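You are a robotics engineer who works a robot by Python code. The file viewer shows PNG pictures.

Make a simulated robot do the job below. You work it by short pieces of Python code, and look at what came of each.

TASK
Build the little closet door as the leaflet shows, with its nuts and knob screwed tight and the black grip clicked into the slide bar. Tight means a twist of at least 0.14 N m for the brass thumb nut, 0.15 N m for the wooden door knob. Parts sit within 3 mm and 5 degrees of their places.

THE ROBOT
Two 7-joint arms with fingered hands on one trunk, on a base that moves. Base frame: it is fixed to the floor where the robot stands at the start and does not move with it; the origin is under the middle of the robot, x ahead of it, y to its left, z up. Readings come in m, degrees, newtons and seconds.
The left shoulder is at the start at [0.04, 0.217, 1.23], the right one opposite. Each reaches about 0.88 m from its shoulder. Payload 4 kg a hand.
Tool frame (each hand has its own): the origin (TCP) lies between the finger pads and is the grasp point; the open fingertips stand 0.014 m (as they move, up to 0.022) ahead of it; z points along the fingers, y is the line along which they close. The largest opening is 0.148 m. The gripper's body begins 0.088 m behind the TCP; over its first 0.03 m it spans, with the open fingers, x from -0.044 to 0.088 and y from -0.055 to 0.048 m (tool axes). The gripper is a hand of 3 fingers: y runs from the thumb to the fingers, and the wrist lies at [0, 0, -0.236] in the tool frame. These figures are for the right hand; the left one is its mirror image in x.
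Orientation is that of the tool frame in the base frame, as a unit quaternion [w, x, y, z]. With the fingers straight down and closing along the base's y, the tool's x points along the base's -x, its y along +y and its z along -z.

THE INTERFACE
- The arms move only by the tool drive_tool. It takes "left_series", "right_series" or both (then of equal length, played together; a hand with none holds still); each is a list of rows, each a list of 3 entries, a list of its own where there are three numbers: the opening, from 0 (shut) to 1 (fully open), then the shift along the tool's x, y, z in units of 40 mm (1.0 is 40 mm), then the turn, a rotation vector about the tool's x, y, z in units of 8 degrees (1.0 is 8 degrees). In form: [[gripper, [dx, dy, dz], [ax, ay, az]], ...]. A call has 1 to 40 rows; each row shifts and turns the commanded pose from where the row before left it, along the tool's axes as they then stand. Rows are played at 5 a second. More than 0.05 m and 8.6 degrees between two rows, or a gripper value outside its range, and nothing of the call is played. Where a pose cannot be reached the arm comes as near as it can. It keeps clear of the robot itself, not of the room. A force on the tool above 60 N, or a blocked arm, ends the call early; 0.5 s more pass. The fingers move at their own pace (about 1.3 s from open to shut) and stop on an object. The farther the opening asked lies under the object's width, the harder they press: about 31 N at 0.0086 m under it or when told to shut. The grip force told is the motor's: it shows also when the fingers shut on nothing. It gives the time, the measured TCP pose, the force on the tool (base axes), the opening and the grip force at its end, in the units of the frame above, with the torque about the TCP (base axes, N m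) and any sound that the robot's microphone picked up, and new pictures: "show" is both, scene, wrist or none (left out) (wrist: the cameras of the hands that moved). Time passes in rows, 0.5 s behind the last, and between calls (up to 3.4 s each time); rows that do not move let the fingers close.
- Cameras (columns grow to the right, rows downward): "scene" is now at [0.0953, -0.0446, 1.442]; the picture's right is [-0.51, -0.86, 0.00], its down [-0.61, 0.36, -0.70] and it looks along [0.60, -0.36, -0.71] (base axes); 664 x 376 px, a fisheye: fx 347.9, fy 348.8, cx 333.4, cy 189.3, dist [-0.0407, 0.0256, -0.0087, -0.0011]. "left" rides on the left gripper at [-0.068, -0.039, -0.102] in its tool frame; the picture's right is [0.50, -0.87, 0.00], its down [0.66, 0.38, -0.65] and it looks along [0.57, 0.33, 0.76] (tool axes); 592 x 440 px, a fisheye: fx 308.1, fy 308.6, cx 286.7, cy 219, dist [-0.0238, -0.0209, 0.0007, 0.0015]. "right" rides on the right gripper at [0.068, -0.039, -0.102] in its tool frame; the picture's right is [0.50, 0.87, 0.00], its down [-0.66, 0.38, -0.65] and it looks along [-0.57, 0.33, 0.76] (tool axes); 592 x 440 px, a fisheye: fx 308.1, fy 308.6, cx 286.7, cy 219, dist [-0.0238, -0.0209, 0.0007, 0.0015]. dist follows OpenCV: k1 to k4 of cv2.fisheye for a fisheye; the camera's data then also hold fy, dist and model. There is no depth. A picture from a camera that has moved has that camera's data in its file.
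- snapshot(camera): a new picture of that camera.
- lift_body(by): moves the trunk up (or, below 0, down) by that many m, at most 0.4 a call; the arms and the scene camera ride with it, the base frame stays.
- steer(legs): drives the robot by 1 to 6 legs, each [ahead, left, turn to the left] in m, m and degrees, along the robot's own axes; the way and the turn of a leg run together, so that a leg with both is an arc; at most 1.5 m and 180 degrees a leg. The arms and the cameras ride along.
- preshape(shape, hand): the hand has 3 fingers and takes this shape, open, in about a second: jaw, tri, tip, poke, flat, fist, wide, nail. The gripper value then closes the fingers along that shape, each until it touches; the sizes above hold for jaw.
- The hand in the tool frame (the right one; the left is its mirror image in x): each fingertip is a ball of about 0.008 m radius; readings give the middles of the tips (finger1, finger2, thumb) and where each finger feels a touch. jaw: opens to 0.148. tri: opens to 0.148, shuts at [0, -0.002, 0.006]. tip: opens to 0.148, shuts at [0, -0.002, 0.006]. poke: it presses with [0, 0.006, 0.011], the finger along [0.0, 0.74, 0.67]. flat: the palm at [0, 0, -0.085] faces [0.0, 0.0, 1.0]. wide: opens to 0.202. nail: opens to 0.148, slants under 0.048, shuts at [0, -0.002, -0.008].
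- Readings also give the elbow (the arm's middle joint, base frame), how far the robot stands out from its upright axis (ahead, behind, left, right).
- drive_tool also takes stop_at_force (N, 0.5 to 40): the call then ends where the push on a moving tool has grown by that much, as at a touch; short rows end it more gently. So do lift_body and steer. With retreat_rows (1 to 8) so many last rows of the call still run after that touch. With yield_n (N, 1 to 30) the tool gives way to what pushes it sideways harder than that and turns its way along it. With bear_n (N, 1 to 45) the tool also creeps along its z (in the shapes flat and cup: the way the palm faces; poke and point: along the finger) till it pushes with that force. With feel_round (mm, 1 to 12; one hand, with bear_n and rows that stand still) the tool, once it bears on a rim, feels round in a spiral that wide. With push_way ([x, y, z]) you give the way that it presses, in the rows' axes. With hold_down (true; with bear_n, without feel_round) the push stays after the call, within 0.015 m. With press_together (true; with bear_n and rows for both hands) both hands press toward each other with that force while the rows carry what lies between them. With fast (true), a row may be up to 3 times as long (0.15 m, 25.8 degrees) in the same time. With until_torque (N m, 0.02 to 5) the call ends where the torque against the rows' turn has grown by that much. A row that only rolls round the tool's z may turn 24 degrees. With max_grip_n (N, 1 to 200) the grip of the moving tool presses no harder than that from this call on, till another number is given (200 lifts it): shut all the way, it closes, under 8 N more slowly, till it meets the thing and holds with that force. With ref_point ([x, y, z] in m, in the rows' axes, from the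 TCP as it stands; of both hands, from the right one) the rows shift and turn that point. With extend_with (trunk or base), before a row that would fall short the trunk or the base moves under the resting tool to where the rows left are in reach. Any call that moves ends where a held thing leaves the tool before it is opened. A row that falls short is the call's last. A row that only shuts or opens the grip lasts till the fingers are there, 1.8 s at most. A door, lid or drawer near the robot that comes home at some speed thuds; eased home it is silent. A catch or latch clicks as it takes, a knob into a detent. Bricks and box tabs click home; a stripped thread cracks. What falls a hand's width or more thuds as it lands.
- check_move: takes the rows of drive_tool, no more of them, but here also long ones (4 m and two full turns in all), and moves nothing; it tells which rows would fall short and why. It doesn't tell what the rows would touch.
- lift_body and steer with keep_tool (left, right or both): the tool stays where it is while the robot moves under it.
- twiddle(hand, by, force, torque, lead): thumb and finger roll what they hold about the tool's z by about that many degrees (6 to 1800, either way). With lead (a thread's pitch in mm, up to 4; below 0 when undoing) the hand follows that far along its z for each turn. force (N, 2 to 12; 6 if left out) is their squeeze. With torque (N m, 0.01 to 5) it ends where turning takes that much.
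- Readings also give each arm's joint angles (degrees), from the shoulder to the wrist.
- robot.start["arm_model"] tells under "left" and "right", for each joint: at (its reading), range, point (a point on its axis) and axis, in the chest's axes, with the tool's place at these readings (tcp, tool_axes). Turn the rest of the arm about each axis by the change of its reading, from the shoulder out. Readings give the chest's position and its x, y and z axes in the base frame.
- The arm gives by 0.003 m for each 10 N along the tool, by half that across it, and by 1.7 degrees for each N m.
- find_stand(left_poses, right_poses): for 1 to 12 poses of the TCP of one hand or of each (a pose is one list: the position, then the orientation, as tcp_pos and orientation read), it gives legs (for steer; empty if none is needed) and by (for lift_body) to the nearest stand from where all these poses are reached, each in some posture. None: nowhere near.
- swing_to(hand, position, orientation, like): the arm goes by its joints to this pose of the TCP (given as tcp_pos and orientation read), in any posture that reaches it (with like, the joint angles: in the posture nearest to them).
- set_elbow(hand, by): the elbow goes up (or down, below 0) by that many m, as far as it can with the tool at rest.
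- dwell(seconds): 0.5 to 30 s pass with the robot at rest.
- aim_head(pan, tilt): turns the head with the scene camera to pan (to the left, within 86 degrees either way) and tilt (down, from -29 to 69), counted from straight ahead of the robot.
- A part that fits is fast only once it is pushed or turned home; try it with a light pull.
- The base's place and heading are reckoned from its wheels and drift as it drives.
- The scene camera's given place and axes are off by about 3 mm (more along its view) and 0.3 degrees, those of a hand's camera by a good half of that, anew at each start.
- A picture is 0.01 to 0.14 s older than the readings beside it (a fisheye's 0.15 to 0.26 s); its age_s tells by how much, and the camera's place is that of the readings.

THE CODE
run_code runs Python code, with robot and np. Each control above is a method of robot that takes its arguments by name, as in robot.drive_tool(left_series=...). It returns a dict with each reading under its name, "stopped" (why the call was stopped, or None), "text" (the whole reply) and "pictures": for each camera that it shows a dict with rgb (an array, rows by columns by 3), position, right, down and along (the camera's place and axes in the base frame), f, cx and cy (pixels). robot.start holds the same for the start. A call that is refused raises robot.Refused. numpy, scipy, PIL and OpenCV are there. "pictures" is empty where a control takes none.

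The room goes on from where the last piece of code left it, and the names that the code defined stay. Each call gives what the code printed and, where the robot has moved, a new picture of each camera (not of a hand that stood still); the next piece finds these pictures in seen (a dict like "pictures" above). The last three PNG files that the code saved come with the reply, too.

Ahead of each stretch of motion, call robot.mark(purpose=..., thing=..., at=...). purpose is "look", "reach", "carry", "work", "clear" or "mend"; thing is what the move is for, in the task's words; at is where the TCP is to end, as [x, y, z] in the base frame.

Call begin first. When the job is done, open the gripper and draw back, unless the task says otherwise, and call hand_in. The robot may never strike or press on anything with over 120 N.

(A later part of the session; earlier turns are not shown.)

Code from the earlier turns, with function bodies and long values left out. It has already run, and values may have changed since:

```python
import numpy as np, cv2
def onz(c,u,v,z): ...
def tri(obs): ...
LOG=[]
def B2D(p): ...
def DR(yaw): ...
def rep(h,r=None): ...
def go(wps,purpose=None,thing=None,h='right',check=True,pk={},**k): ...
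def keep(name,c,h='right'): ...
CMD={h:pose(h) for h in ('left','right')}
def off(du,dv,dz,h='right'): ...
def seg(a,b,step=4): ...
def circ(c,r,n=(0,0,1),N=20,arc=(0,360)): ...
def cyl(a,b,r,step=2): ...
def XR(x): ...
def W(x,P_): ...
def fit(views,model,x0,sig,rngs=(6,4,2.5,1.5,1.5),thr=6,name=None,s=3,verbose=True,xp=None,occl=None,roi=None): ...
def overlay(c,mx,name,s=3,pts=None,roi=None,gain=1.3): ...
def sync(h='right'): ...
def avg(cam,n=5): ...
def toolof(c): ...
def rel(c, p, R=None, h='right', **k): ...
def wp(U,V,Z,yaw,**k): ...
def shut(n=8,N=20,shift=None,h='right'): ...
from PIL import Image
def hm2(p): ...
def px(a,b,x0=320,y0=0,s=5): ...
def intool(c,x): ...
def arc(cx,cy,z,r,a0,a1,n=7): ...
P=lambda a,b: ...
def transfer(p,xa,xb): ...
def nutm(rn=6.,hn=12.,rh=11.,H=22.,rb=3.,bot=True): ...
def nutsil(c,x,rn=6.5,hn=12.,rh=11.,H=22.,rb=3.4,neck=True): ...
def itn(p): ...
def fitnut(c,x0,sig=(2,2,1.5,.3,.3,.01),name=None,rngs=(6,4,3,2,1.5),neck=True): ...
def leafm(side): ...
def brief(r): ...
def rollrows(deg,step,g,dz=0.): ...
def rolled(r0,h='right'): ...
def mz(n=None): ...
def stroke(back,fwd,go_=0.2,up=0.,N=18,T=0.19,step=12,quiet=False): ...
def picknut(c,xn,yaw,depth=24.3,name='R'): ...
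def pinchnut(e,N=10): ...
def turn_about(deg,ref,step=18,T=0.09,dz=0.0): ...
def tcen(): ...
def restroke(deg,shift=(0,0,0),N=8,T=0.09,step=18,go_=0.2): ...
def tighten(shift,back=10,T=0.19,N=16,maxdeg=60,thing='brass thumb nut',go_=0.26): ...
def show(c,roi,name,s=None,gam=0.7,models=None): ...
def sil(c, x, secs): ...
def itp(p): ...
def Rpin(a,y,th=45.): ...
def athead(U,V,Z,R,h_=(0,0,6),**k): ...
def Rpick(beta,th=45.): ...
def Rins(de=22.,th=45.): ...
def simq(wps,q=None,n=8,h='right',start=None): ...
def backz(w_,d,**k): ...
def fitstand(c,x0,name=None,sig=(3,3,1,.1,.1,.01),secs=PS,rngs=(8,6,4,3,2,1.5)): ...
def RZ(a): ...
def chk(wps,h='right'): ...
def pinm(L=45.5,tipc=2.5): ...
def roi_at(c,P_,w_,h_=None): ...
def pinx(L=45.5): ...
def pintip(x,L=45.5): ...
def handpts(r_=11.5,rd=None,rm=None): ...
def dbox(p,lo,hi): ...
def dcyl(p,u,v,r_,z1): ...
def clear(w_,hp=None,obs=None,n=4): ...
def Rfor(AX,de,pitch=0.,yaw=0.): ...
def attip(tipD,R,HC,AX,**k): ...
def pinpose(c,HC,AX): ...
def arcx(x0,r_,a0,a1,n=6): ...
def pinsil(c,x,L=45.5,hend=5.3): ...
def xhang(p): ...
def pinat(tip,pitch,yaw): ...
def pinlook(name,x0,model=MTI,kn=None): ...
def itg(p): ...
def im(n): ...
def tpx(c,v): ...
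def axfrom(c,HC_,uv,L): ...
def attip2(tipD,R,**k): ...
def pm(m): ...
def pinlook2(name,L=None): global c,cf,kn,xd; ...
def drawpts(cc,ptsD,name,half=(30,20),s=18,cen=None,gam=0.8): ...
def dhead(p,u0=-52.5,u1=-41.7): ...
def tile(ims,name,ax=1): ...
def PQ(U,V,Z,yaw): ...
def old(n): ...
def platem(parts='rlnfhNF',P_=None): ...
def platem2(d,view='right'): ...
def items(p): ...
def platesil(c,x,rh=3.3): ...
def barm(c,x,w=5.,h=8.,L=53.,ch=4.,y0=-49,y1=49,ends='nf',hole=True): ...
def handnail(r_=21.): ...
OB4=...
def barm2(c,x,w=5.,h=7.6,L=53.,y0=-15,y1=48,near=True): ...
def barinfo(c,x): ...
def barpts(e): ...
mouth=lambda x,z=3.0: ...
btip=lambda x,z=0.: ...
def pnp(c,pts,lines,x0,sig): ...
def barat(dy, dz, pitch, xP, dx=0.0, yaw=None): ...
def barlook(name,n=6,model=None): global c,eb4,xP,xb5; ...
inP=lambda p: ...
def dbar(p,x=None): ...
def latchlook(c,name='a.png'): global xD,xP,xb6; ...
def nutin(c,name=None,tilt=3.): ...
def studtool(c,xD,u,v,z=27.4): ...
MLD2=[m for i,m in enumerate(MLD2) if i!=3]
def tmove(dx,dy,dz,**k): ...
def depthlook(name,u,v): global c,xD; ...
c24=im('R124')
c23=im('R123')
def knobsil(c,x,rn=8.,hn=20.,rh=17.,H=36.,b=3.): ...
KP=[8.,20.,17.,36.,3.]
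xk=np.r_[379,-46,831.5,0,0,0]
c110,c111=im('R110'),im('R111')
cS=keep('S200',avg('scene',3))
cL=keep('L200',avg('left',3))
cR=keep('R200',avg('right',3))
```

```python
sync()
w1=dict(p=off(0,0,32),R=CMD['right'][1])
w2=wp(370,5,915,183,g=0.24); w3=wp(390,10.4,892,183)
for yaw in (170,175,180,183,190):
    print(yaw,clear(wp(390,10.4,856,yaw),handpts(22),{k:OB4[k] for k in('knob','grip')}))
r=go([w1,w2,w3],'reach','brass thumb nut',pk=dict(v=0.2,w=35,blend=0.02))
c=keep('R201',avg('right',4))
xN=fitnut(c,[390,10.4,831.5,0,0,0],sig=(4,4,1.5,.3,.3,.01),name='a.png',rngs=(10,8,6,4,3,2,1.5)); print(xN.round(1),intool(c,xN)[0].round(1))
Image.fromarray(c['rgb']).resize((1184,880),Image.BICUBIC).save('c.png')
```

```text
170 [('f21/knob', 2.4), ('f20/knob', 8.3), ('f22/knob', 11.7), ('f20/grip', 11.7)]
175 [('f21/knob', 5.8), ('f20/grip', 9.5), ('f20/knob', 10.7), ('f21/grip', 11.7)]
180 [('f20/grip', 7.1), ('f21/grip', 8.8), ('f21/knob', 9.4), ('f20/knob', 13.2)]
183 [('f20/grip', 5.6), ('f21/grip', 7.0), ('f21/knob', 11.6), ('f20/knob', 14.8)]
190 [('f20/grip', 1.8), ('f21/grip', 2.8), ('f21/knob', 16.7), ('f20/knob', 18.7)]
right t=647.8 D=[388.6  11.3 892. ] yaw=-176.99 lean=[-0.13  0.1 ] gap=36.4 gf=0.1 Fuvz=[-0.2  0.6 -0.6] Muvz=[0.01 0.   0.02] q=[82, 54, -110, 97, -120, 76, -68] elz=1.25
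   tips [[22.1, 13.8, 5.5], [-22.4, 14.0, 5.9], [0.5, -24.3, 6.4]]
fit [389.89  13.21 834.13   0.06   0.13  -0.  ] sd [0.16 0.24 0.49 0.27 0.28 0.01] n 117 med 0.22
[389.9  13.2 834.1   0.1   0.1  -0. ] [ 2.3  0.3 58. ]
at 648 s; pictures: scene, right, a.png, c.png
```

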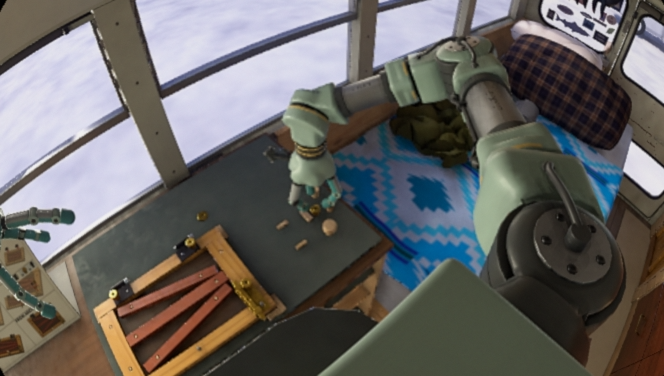

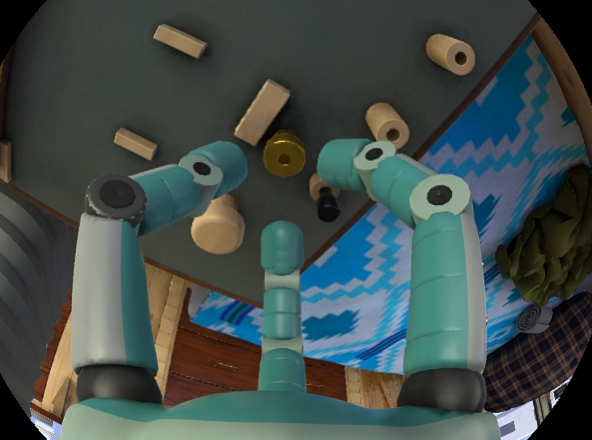

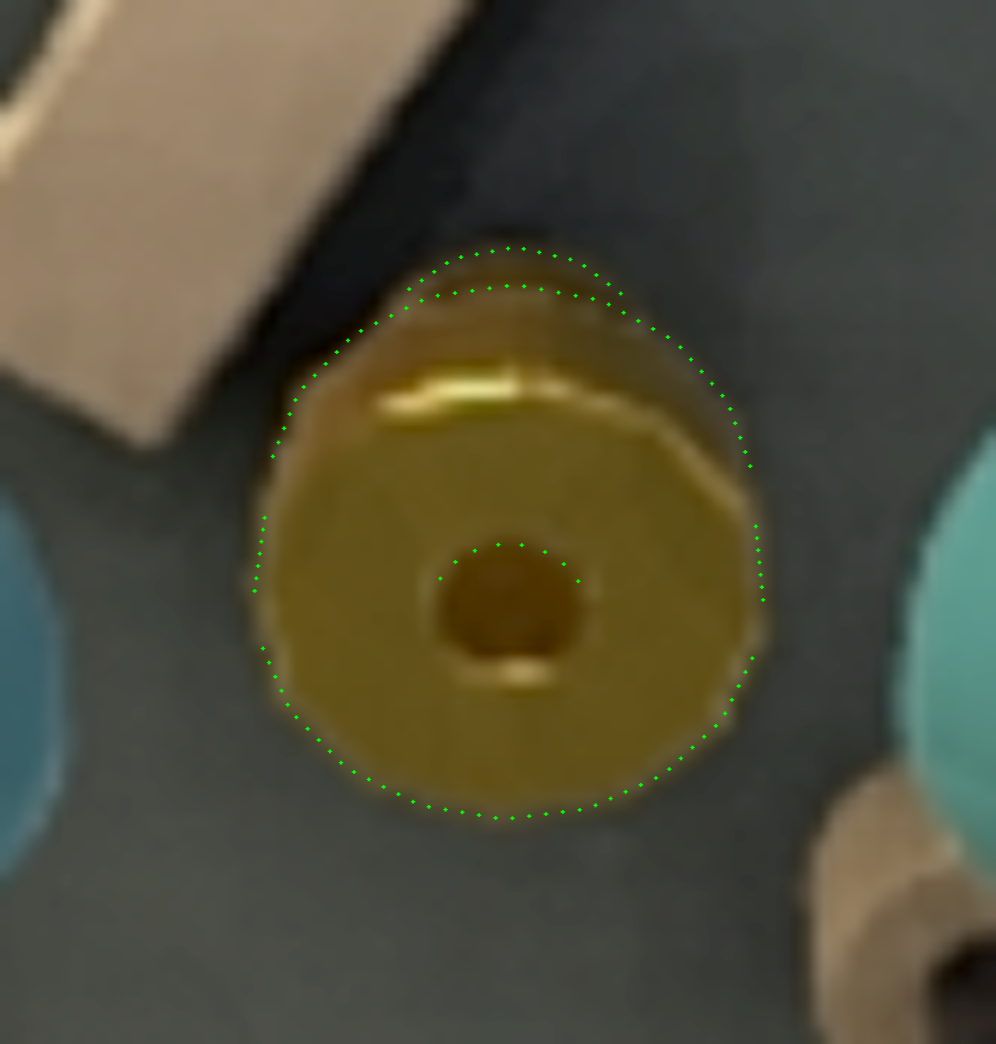

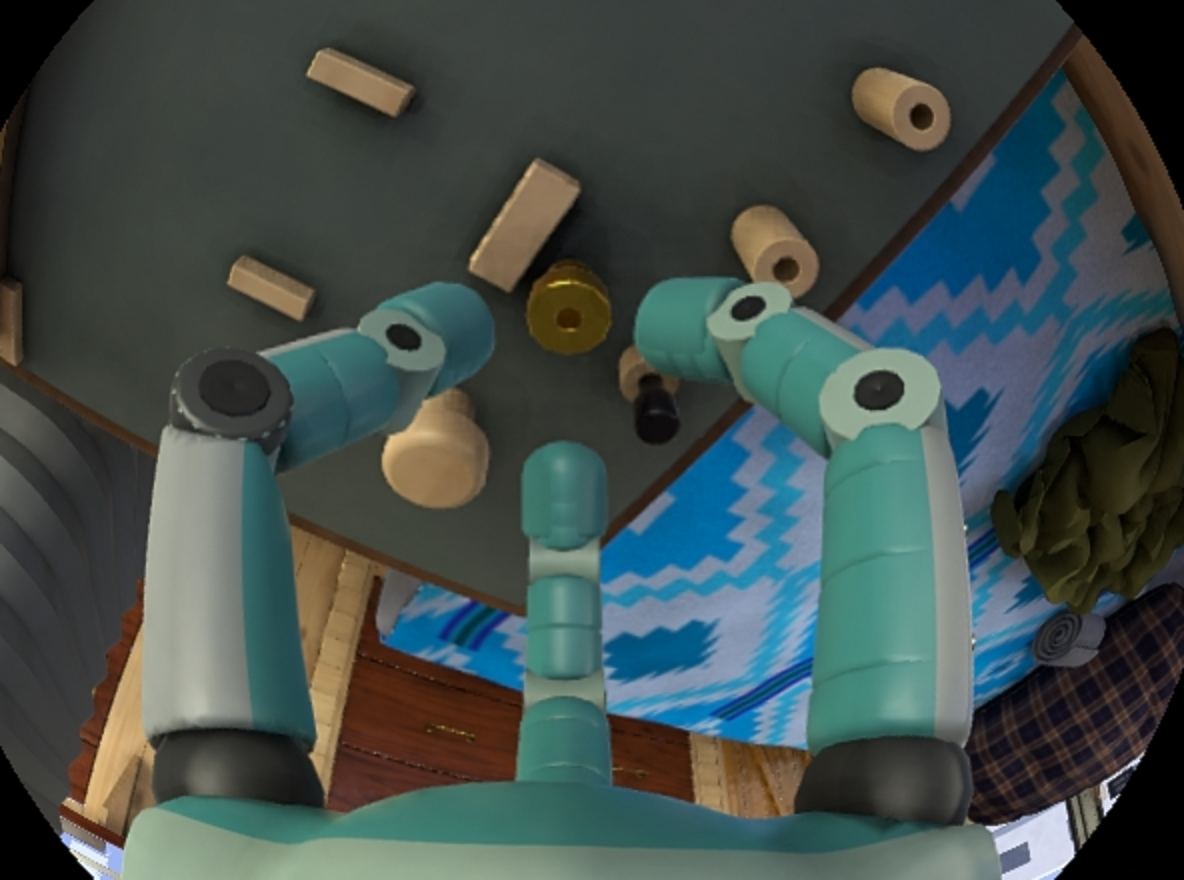

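```python
c=im('R201')
show(c,(295,160,365,235),'a.png',s=14,gam=0.55)
show(c,(180,185,260,265),'b.png',s=12,gam=0.9)
show(im('S200'),(290,170,350,245),'c.png',s=14,gam=0.7)
for i,r in enumerate(LOG[-40:]):
    if 'right_tcp_pos' in r: print(i,round(r['time'],1),B2D(r['right_tcp_pos']).round(1),round(r['right_finger_gap']*1000,1))
```

```text
a.png origin 295 160 scale 14
b.png origin 180 185 scale 12
c.png origin 290 170 scale 14
0 536.8 [ 142.3 -115.2  872. ] 13.3
1 539.0 [ 142.6 -115.6  856.5] 13.7
2 540.6 [ 141.7 -115.2  856.2] 27.0
3 545.6 [435.2 -81.2 854.7] 27.2
4 548.0 [434.7 -79.  831.3] 26.8
5 549.7 [435.3 -78.5 831.5] 11.5
6 551.3 [434.1 -78.3 836.6] 10.6
7 555.7 [ 145.9 -196.   857.7] 10.2
8 557.7 [ 150.5 -180.6  854.7] 10.1
9 559.3 [ 146.6 -177.8  851.1] 10.1
10 561.8 [ 148.4 -160.6  860.3] 10.1
11 563.5 [ 148.5 -146.5  859.6] 10.1
12 564.7 [ 150.2 -138.   859.2] 10.1
13 566.0 [ 150.2 -138.6  858.4] 25.5
14 568.8 [ 144.1 -198.   848.2] 0.0
15 571.6 [ 142.6 -158.4  854.3] 0.0
16 573.2 [ 144.1 -142.2  854.3] 0.0
17 577.5 [404.5  74.7 924.8] 72.4
18 578.4 [404.2  74.6 924.6] 144.4
19 581.0 [398.6  74.3 855.7] 35.3
20 583.0 [399.7  72.5 855.5] 17.1
21 586.4 [159.4 -53.5 912.7] 17.4
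22 588.0 [157.2 -56.1 894.6] 17.4
23 590.1 [157.3 -55.1 885.6] 17.4
24 594.1 [158.1 -57.9 885. ] 17.4
25 599.4 [159.  -55.3 884.5] 16.6
26 603.5 [158.8 -55.5 884.4] 16.7
27 608.8 [158.5 -55.2 883.8] 16.3
28 612.8 [158.9 -55.2 883.2] 17.1
29 618.0 [159.4 -55.3 884.9] 19.0
30 622.0 [159.4 -55.3 884.4] 18.3
31 626.9 [158.9 -55.2 885. ] 17.7
32 630.9 [158.4 -55.8 883.9] 16.7
33 636.2 [158.2 -55.9 883.9] 15.9
34 638.2 [160.2 -55.2 884.2] 15.8
35 639.4 [160.5 -54.6 884.5] 27.7
36 641.2 [159.7 -57.2 879.7] 17.0
37 643.7 [158.4 -58.6 880.8] 16.8
38 644.8 [159.3 -56.7 880.3] 26.5
39 647.8 [388.6  11.3 892. ] 36.4
at 648 s; pictures: a.png, b.png, c.png
```

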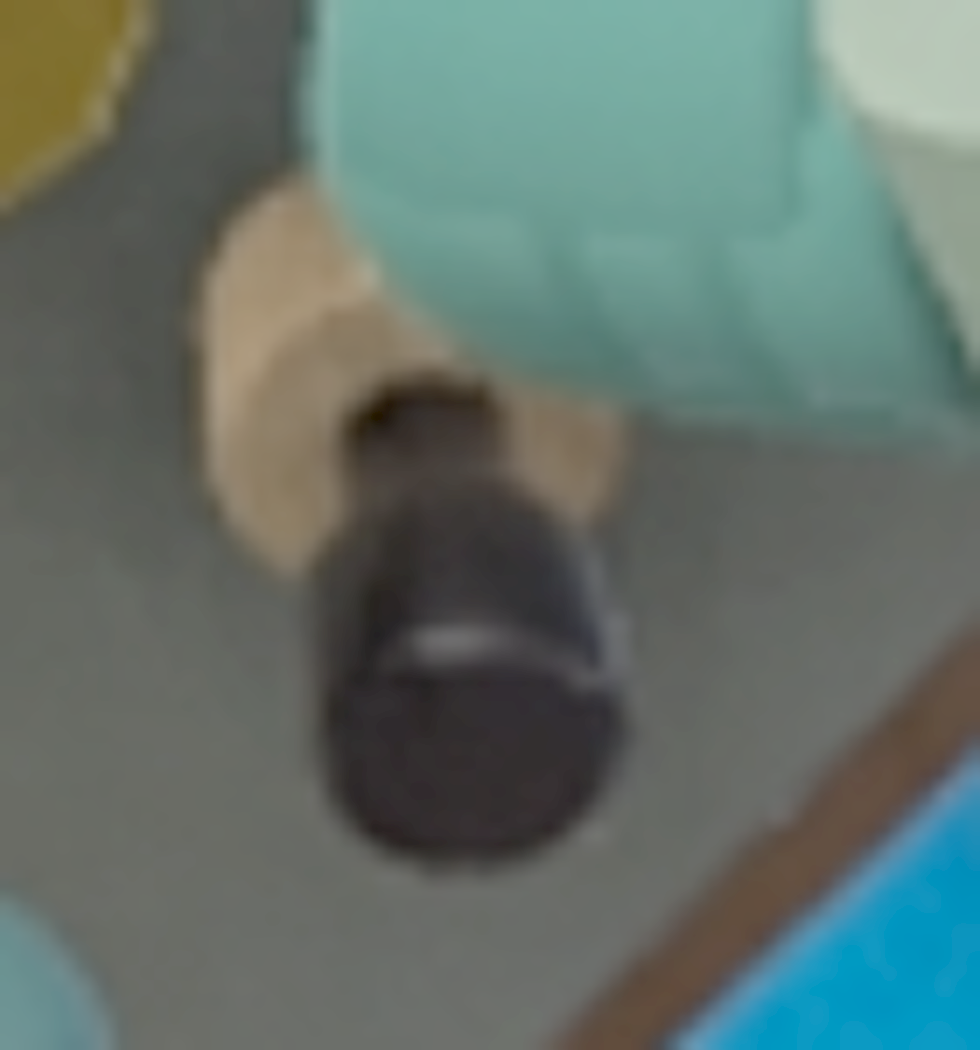

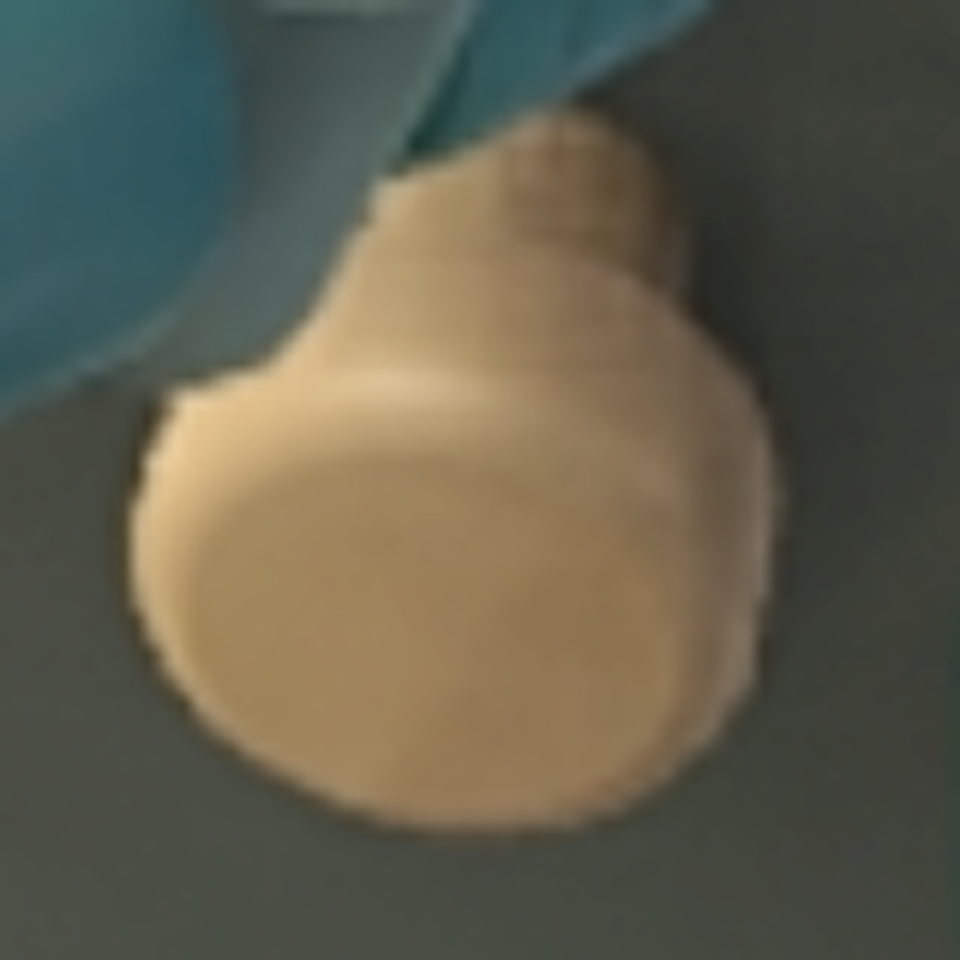

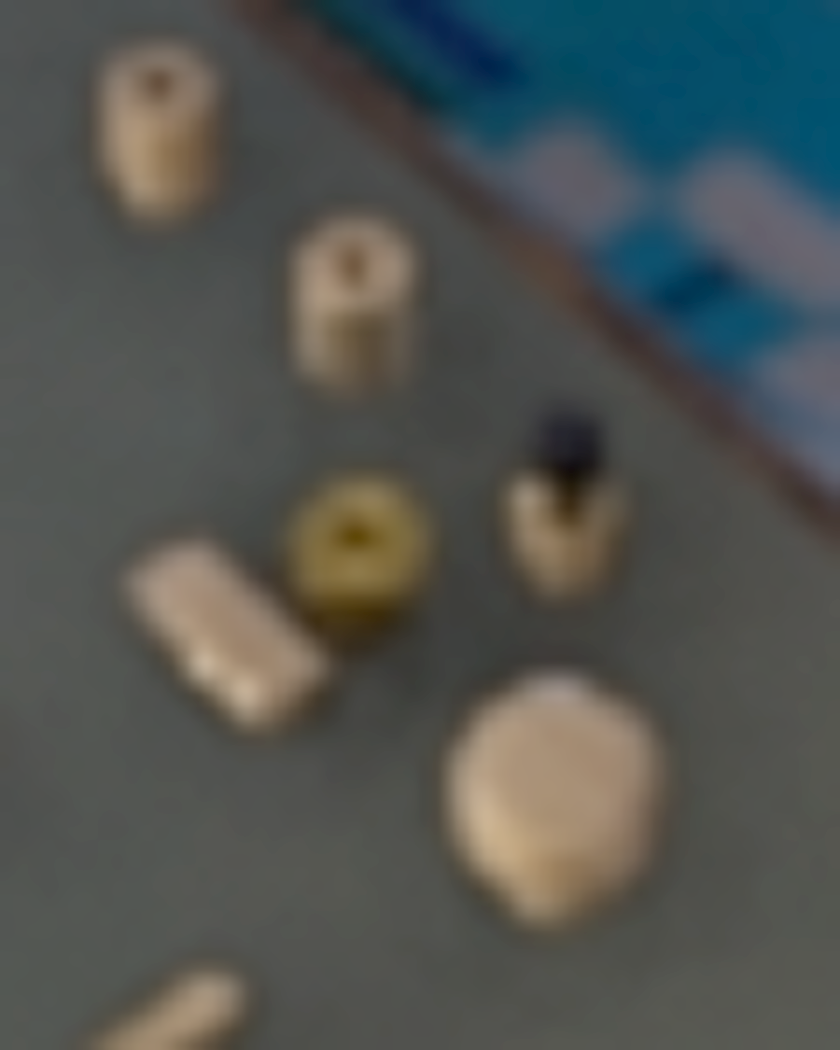

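```python
c=im('R201')
xN=fitnut(c,[389.9,13.2,832.3,0,0,0],sig=(4,4,.1,.3,.3,.01)); e=intool(c,xN)[0]; print(e.round(1))
pt,Rt=toolof(c); R2=DR(178)
pN=W(xN,np.zeros(3))-R2@np.array([0.8,-0.5,0])/1000; pN[2]=0.856
print(B2D(pN).round(1))
w=rel(c,pN,R2,g=0.23); w0=dict(w); w0['p']=w['p']+[0,0,0.02]
print(clear(w,handpts(24.5),{k:OB4[k] for k in('knob','grip')}))
r=go([w0,w],'reach','brass thumb nut',pk=dict(v=0.06,w=20,blend=0.008))
c=keep('R202',avg('right',4))
xN2=fitnut(c,xN,name='a.png'); print(xN2.round(1),intool(c,xN2)[0].round(1))
Image.fromarray(c['rgb']).resize((1184,880),Image.BICUBIC).save('c.png')
```

```text
fit [390.34  12.42 832.34   0.11   0.15  -0.  ] sd [0.11 0.11 0.1  0.27 0.28 0.01] n 117 med 0.28
[ 1.5  0.7 59.8]
[390.8  11.6 856. ]
[('f20/grip', 7.4), ('f21/knob', 8.2), ('f21/grip', 10.0), ('f20/knob', 12.1)]
right t=649.2 D=[390.1  12.3 856.3] yaw=178.16 lean=[0. 0.] gap=34.2 gf=0.1 Fuvz=[ 0.5 -0.3  0.4] Muvz=[ 0.01  0.01 -0.01] q=[77, 53, -109, 94, -121, 72, -63] elz=1.24
   tips [[20.9, 11.9, 7.1], [-20.9, 11.4, 5.7], [0.5, -24.3, 6.4]]
fit [390.32  14.3  831.92   0.18   0.26   0.  ] sd [0.13 0.2  0.31 0.26 0.26 0.01] n 115 med 0.19
[390.3  14.3 831.9   0.2   0.3   0. ] [ 2.2 -0.1 24.9]
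at 649 s; pictures: scene, right, a.png, c.png
```

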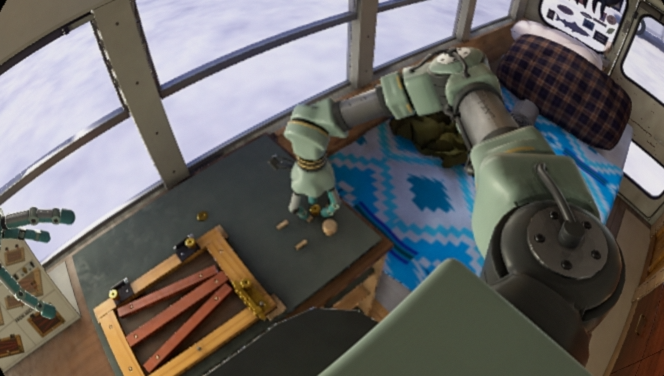

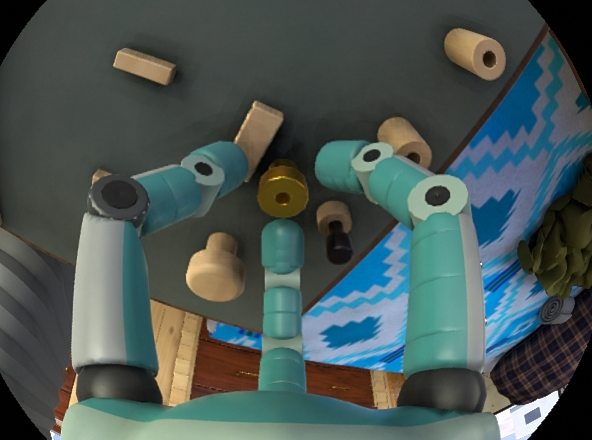

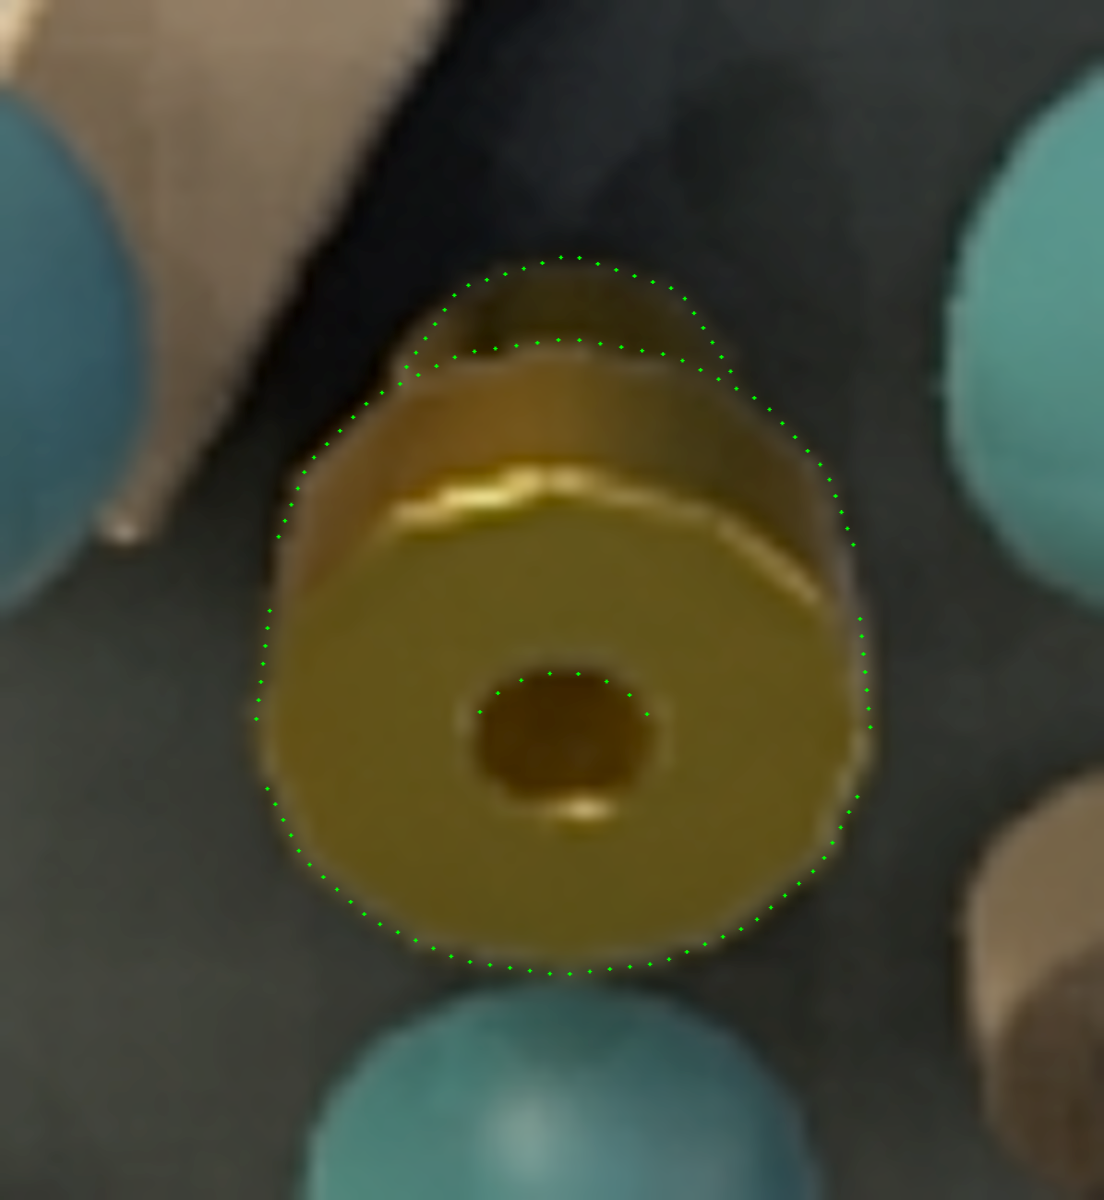

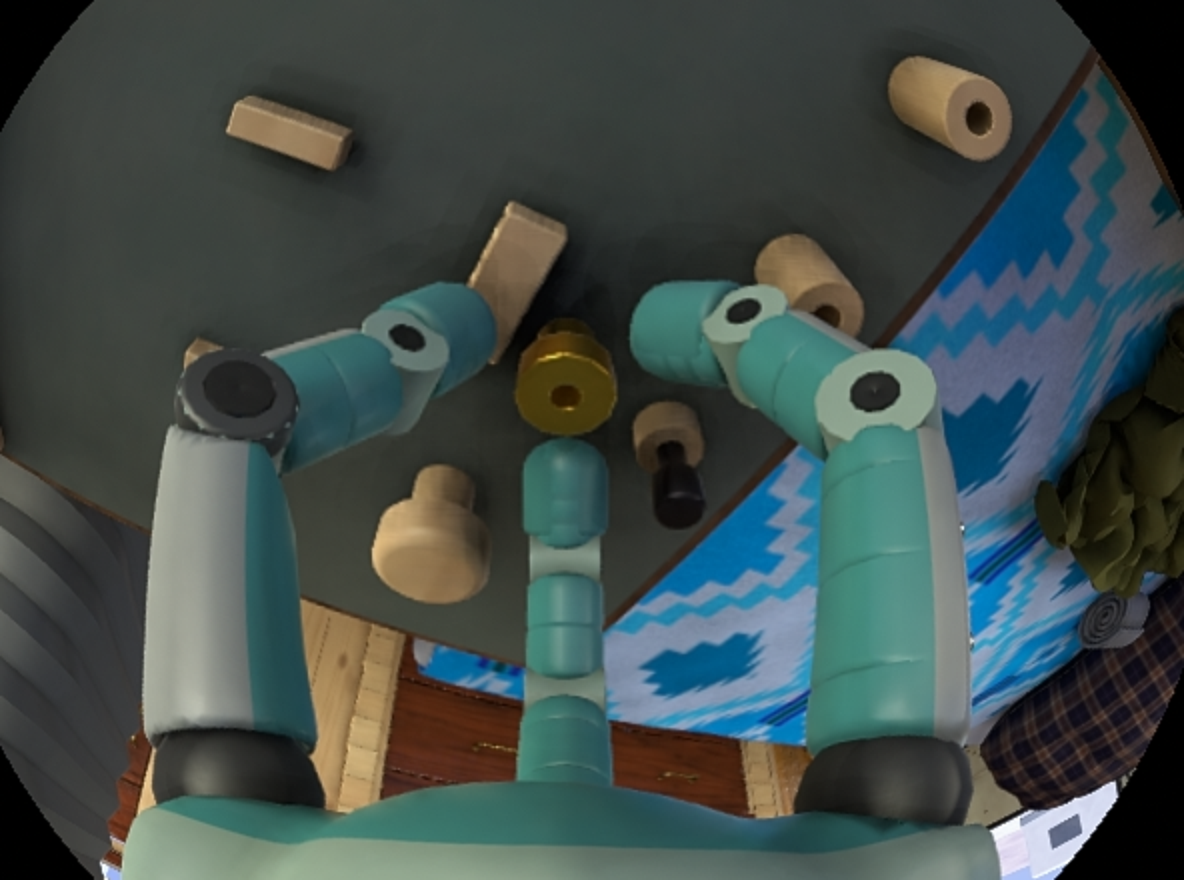

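```python
r=shut(n=7,N=10,shift=(1.3,0.3,0.4)); print(tcen())
c=keep('R203',avg('right',4)); e=nutin(c,'a.png')
```

```text
right t=651.6 D=[390.8  12.7 856.6] yaw=178.16 lean=[0. 0.] gap=17.4 gf=6.8 Fuvz=[-0.  -0.7  0.3] Muvz=[ 0.02 -0.    0.03] q=[77, 53, -109, 93, -121, 72, -63] elz=1.23
   tips [[14.2, 7.3, 6.2], [-14.5, 8.7, 4.5], [0.2, -15.2, 5.8]]
  | right_mean force: [-0.13, 0.35, -0.08]
  | right_touch: [[0.0091, 0.0056, 0.0052], [-0.0097, 0.0068, 0.0064], [0.0008, -0.0097, 0.0058]]
[-0.6333  0.9788]
bottom [ 2.17  0.47 24.2 ] top [1.84 0.91 1.31]
at 652 s; pictures: scene, right, a.png
```

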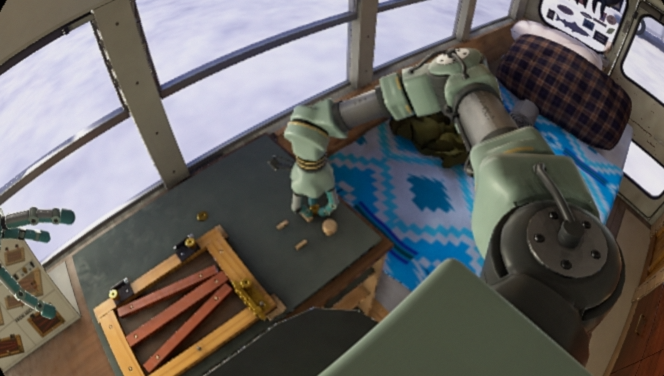

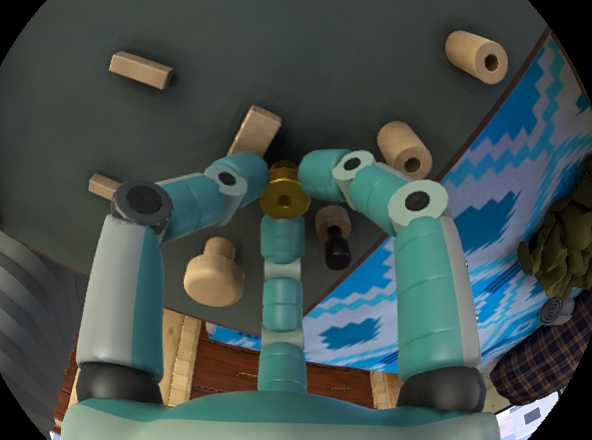

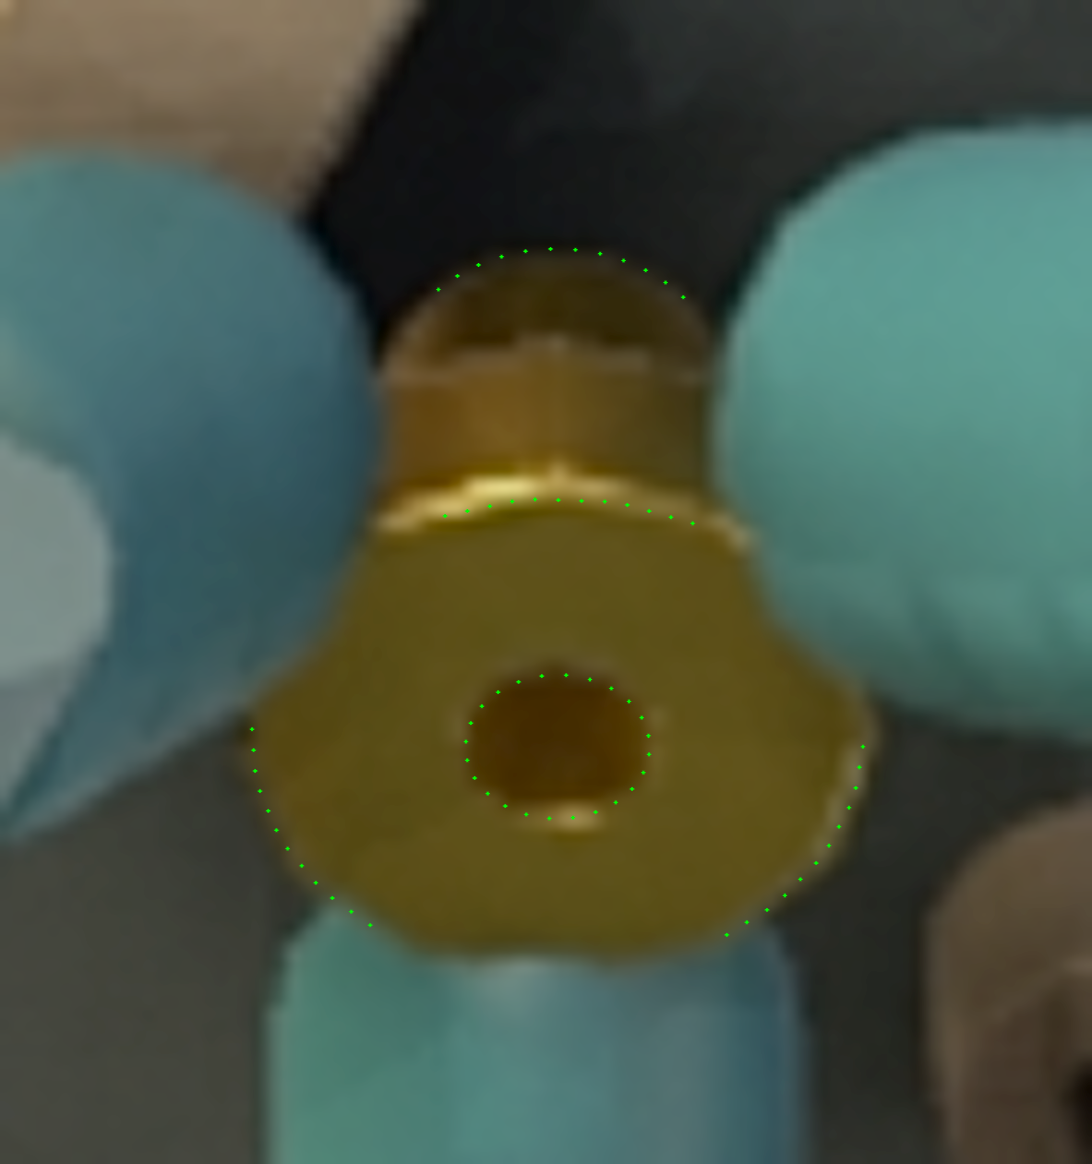

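```python
w1=dict(p=off(0,0,45),R=CMD['right'][1])
w2=wp(275,-45,925,237); w3=wp(159.5,-103,912,296)
r=go([w1,w2,w3],'carry','brass thumb nut',pk=dict(v=0.15,w=40,blend=0.025))
c=keep('R204',avg('right',4)); e=nutin(c,'a.png')
Image.fromarray(c['rgb']).resize((1184,880),Image.BICUBIC).save('c.png')
print(MLD2)
```

```text
right t=656.2 D=[ 158.9 -103.8  914. ] yaw=-64.07 lean=[ 0.16 -0.2 ] gap=17.5 gf=6.8 Fuvz=[ 0.5  0.4 -0.3] Muvz=[ 0.02 -0.01  0.  ] q=[92, 25, -124, 124, -129, 73, -122] elz=1.29
   tips [[14.2, 7.3, 6.2], [-14.5, 8.7, 4.5], [0.2, -15.2, 5.8]]
  | right_touch: [[0.0102, 0.0044, 0.0063], [-0.0087, 0.0073, 0.0053], [0.0005, -0.0098, 0.0066]]
bottom [ 1.33  0.68 24.19] top [2.22 1.02 1.31]
[('s', array([ 180. , -115. ,   13.8]), array([180. , -62. ,  13.8]), 2), ('s', array([170., -90.,  14.]), array([179., -90.,  14.]), 1), ('s', array([ 60. , -90. ,  13.8]), array([125. , -90. ,  13.8]), 3), ('c', array([ 88.3, -32.8,  14. ]), 2.6, array([0., 0., 1.]), 20, (0, 360)), ('c', array([157.5,  55. ,  14. ]), 2.6, array([0., 0., 1.]), 20, (0, 360)), ('s', array([180. ,  10. ,  13.8]), array([180. , 100. ,  13.8]), 4), ('y', array([157.5, -55. ,  19. ]), array([157.5, -55. ,  26. ]), 2.9, 1), ('y', array([ 157.5, -105. ,   19. ]), array([ 157.5, -105. ,   26. ]), 2.9, 1), ('c', array([157.5, -55. ,  27.4]), 2.1, array([0., 0., 1.]), 20, (0, 360)), ('c', array([ 157.5, -105. ,   27.4]), 2.1, array([0., 0., 1.]), 20, (0, 360))]
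at 656 s; pictures: scene, right, a.png, c.png
```

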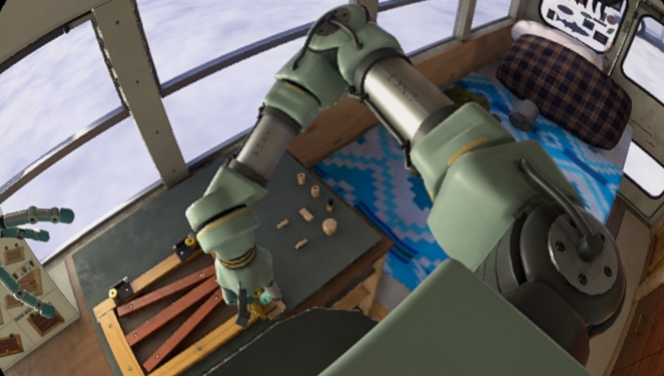

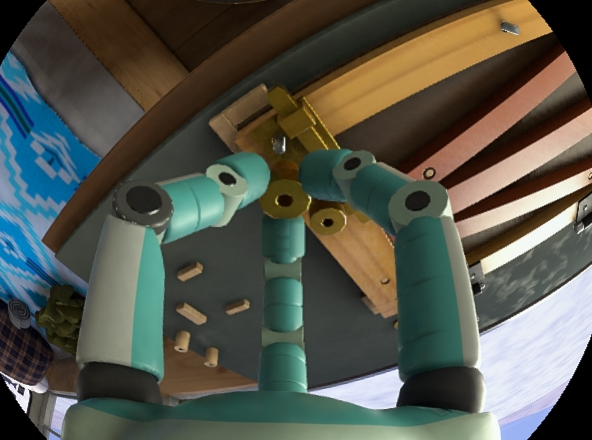

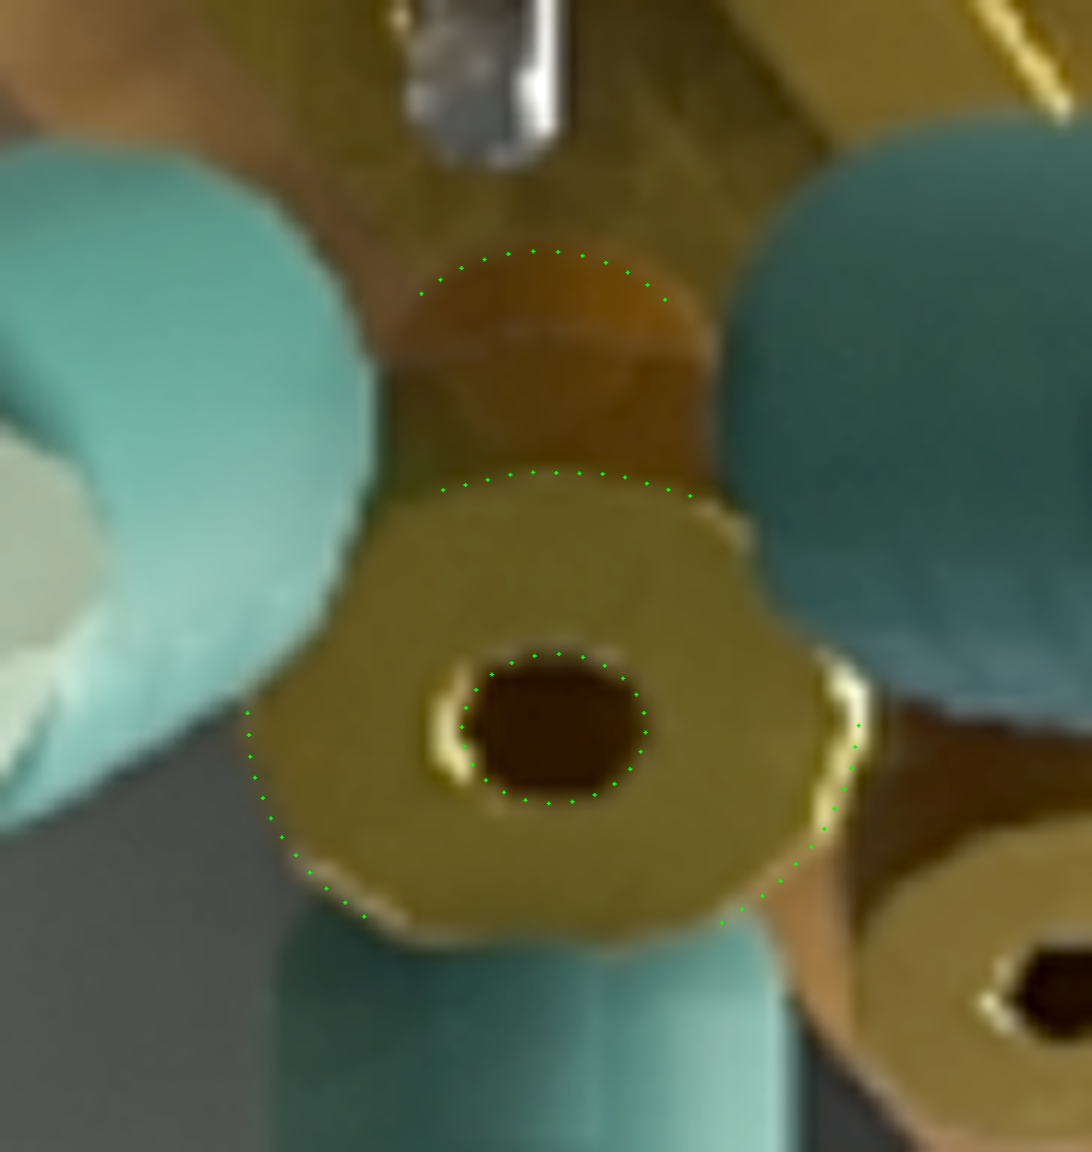

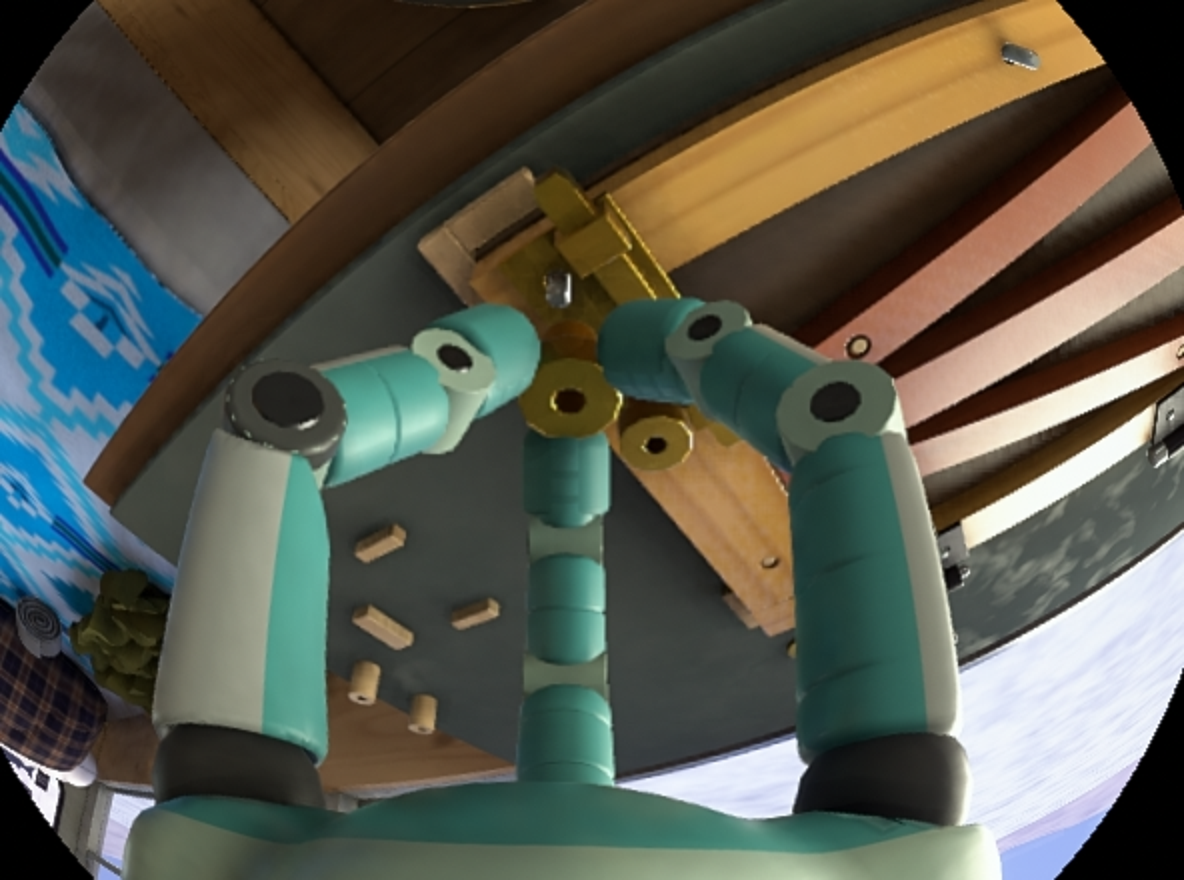

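```python
c=im('R204')
MN1=[seg((10,-90,13.8),(125,-90,13.8),3),seg((20,-120,13.8),(125,-120,13.8),3),seg((168,-120,13.8),(179,-120,13.8),1),seg((180,-119,13.8),(180,-108,13.8),1),circ((88.3,-32.8,14),2.6),circ((157.5,55,14),2.6),seg((180,0,13.8),(180,100,13.8),4),
     cyl((157.5,-105,19),(157.5,-105,26),2.9,1),circ((157.5,-105,27.4),2.1),circ((157.5,-55,39.6),3.2,N=20),cyl((0,-105,16),(0,-105,26),2.9,1)]+arc(157.5,-55,39.6,10.7,0,170,8)
xD=fit(c,MN1,[2,2,840.2,0,0,0],[3,3,2,.3,.3,.5],rngs=(8,6,4,3,2,1.5),thr=4,name='a.png'); print(studtool(c,xD,157.5,-105).round(2))
overlay(c,[(MN1,xD)],'b.png',roi=(225,100,355,245))
```

```text
fit [  2.89   2.83 835.97   0.16   0.05   0.18] sd [0.11 0.14 0.38 0.13 0.11 0.06] n 237 med 0.15
[-1.37 -0.44 49.88]
at 656 s; pictures: a.png, b.png
```

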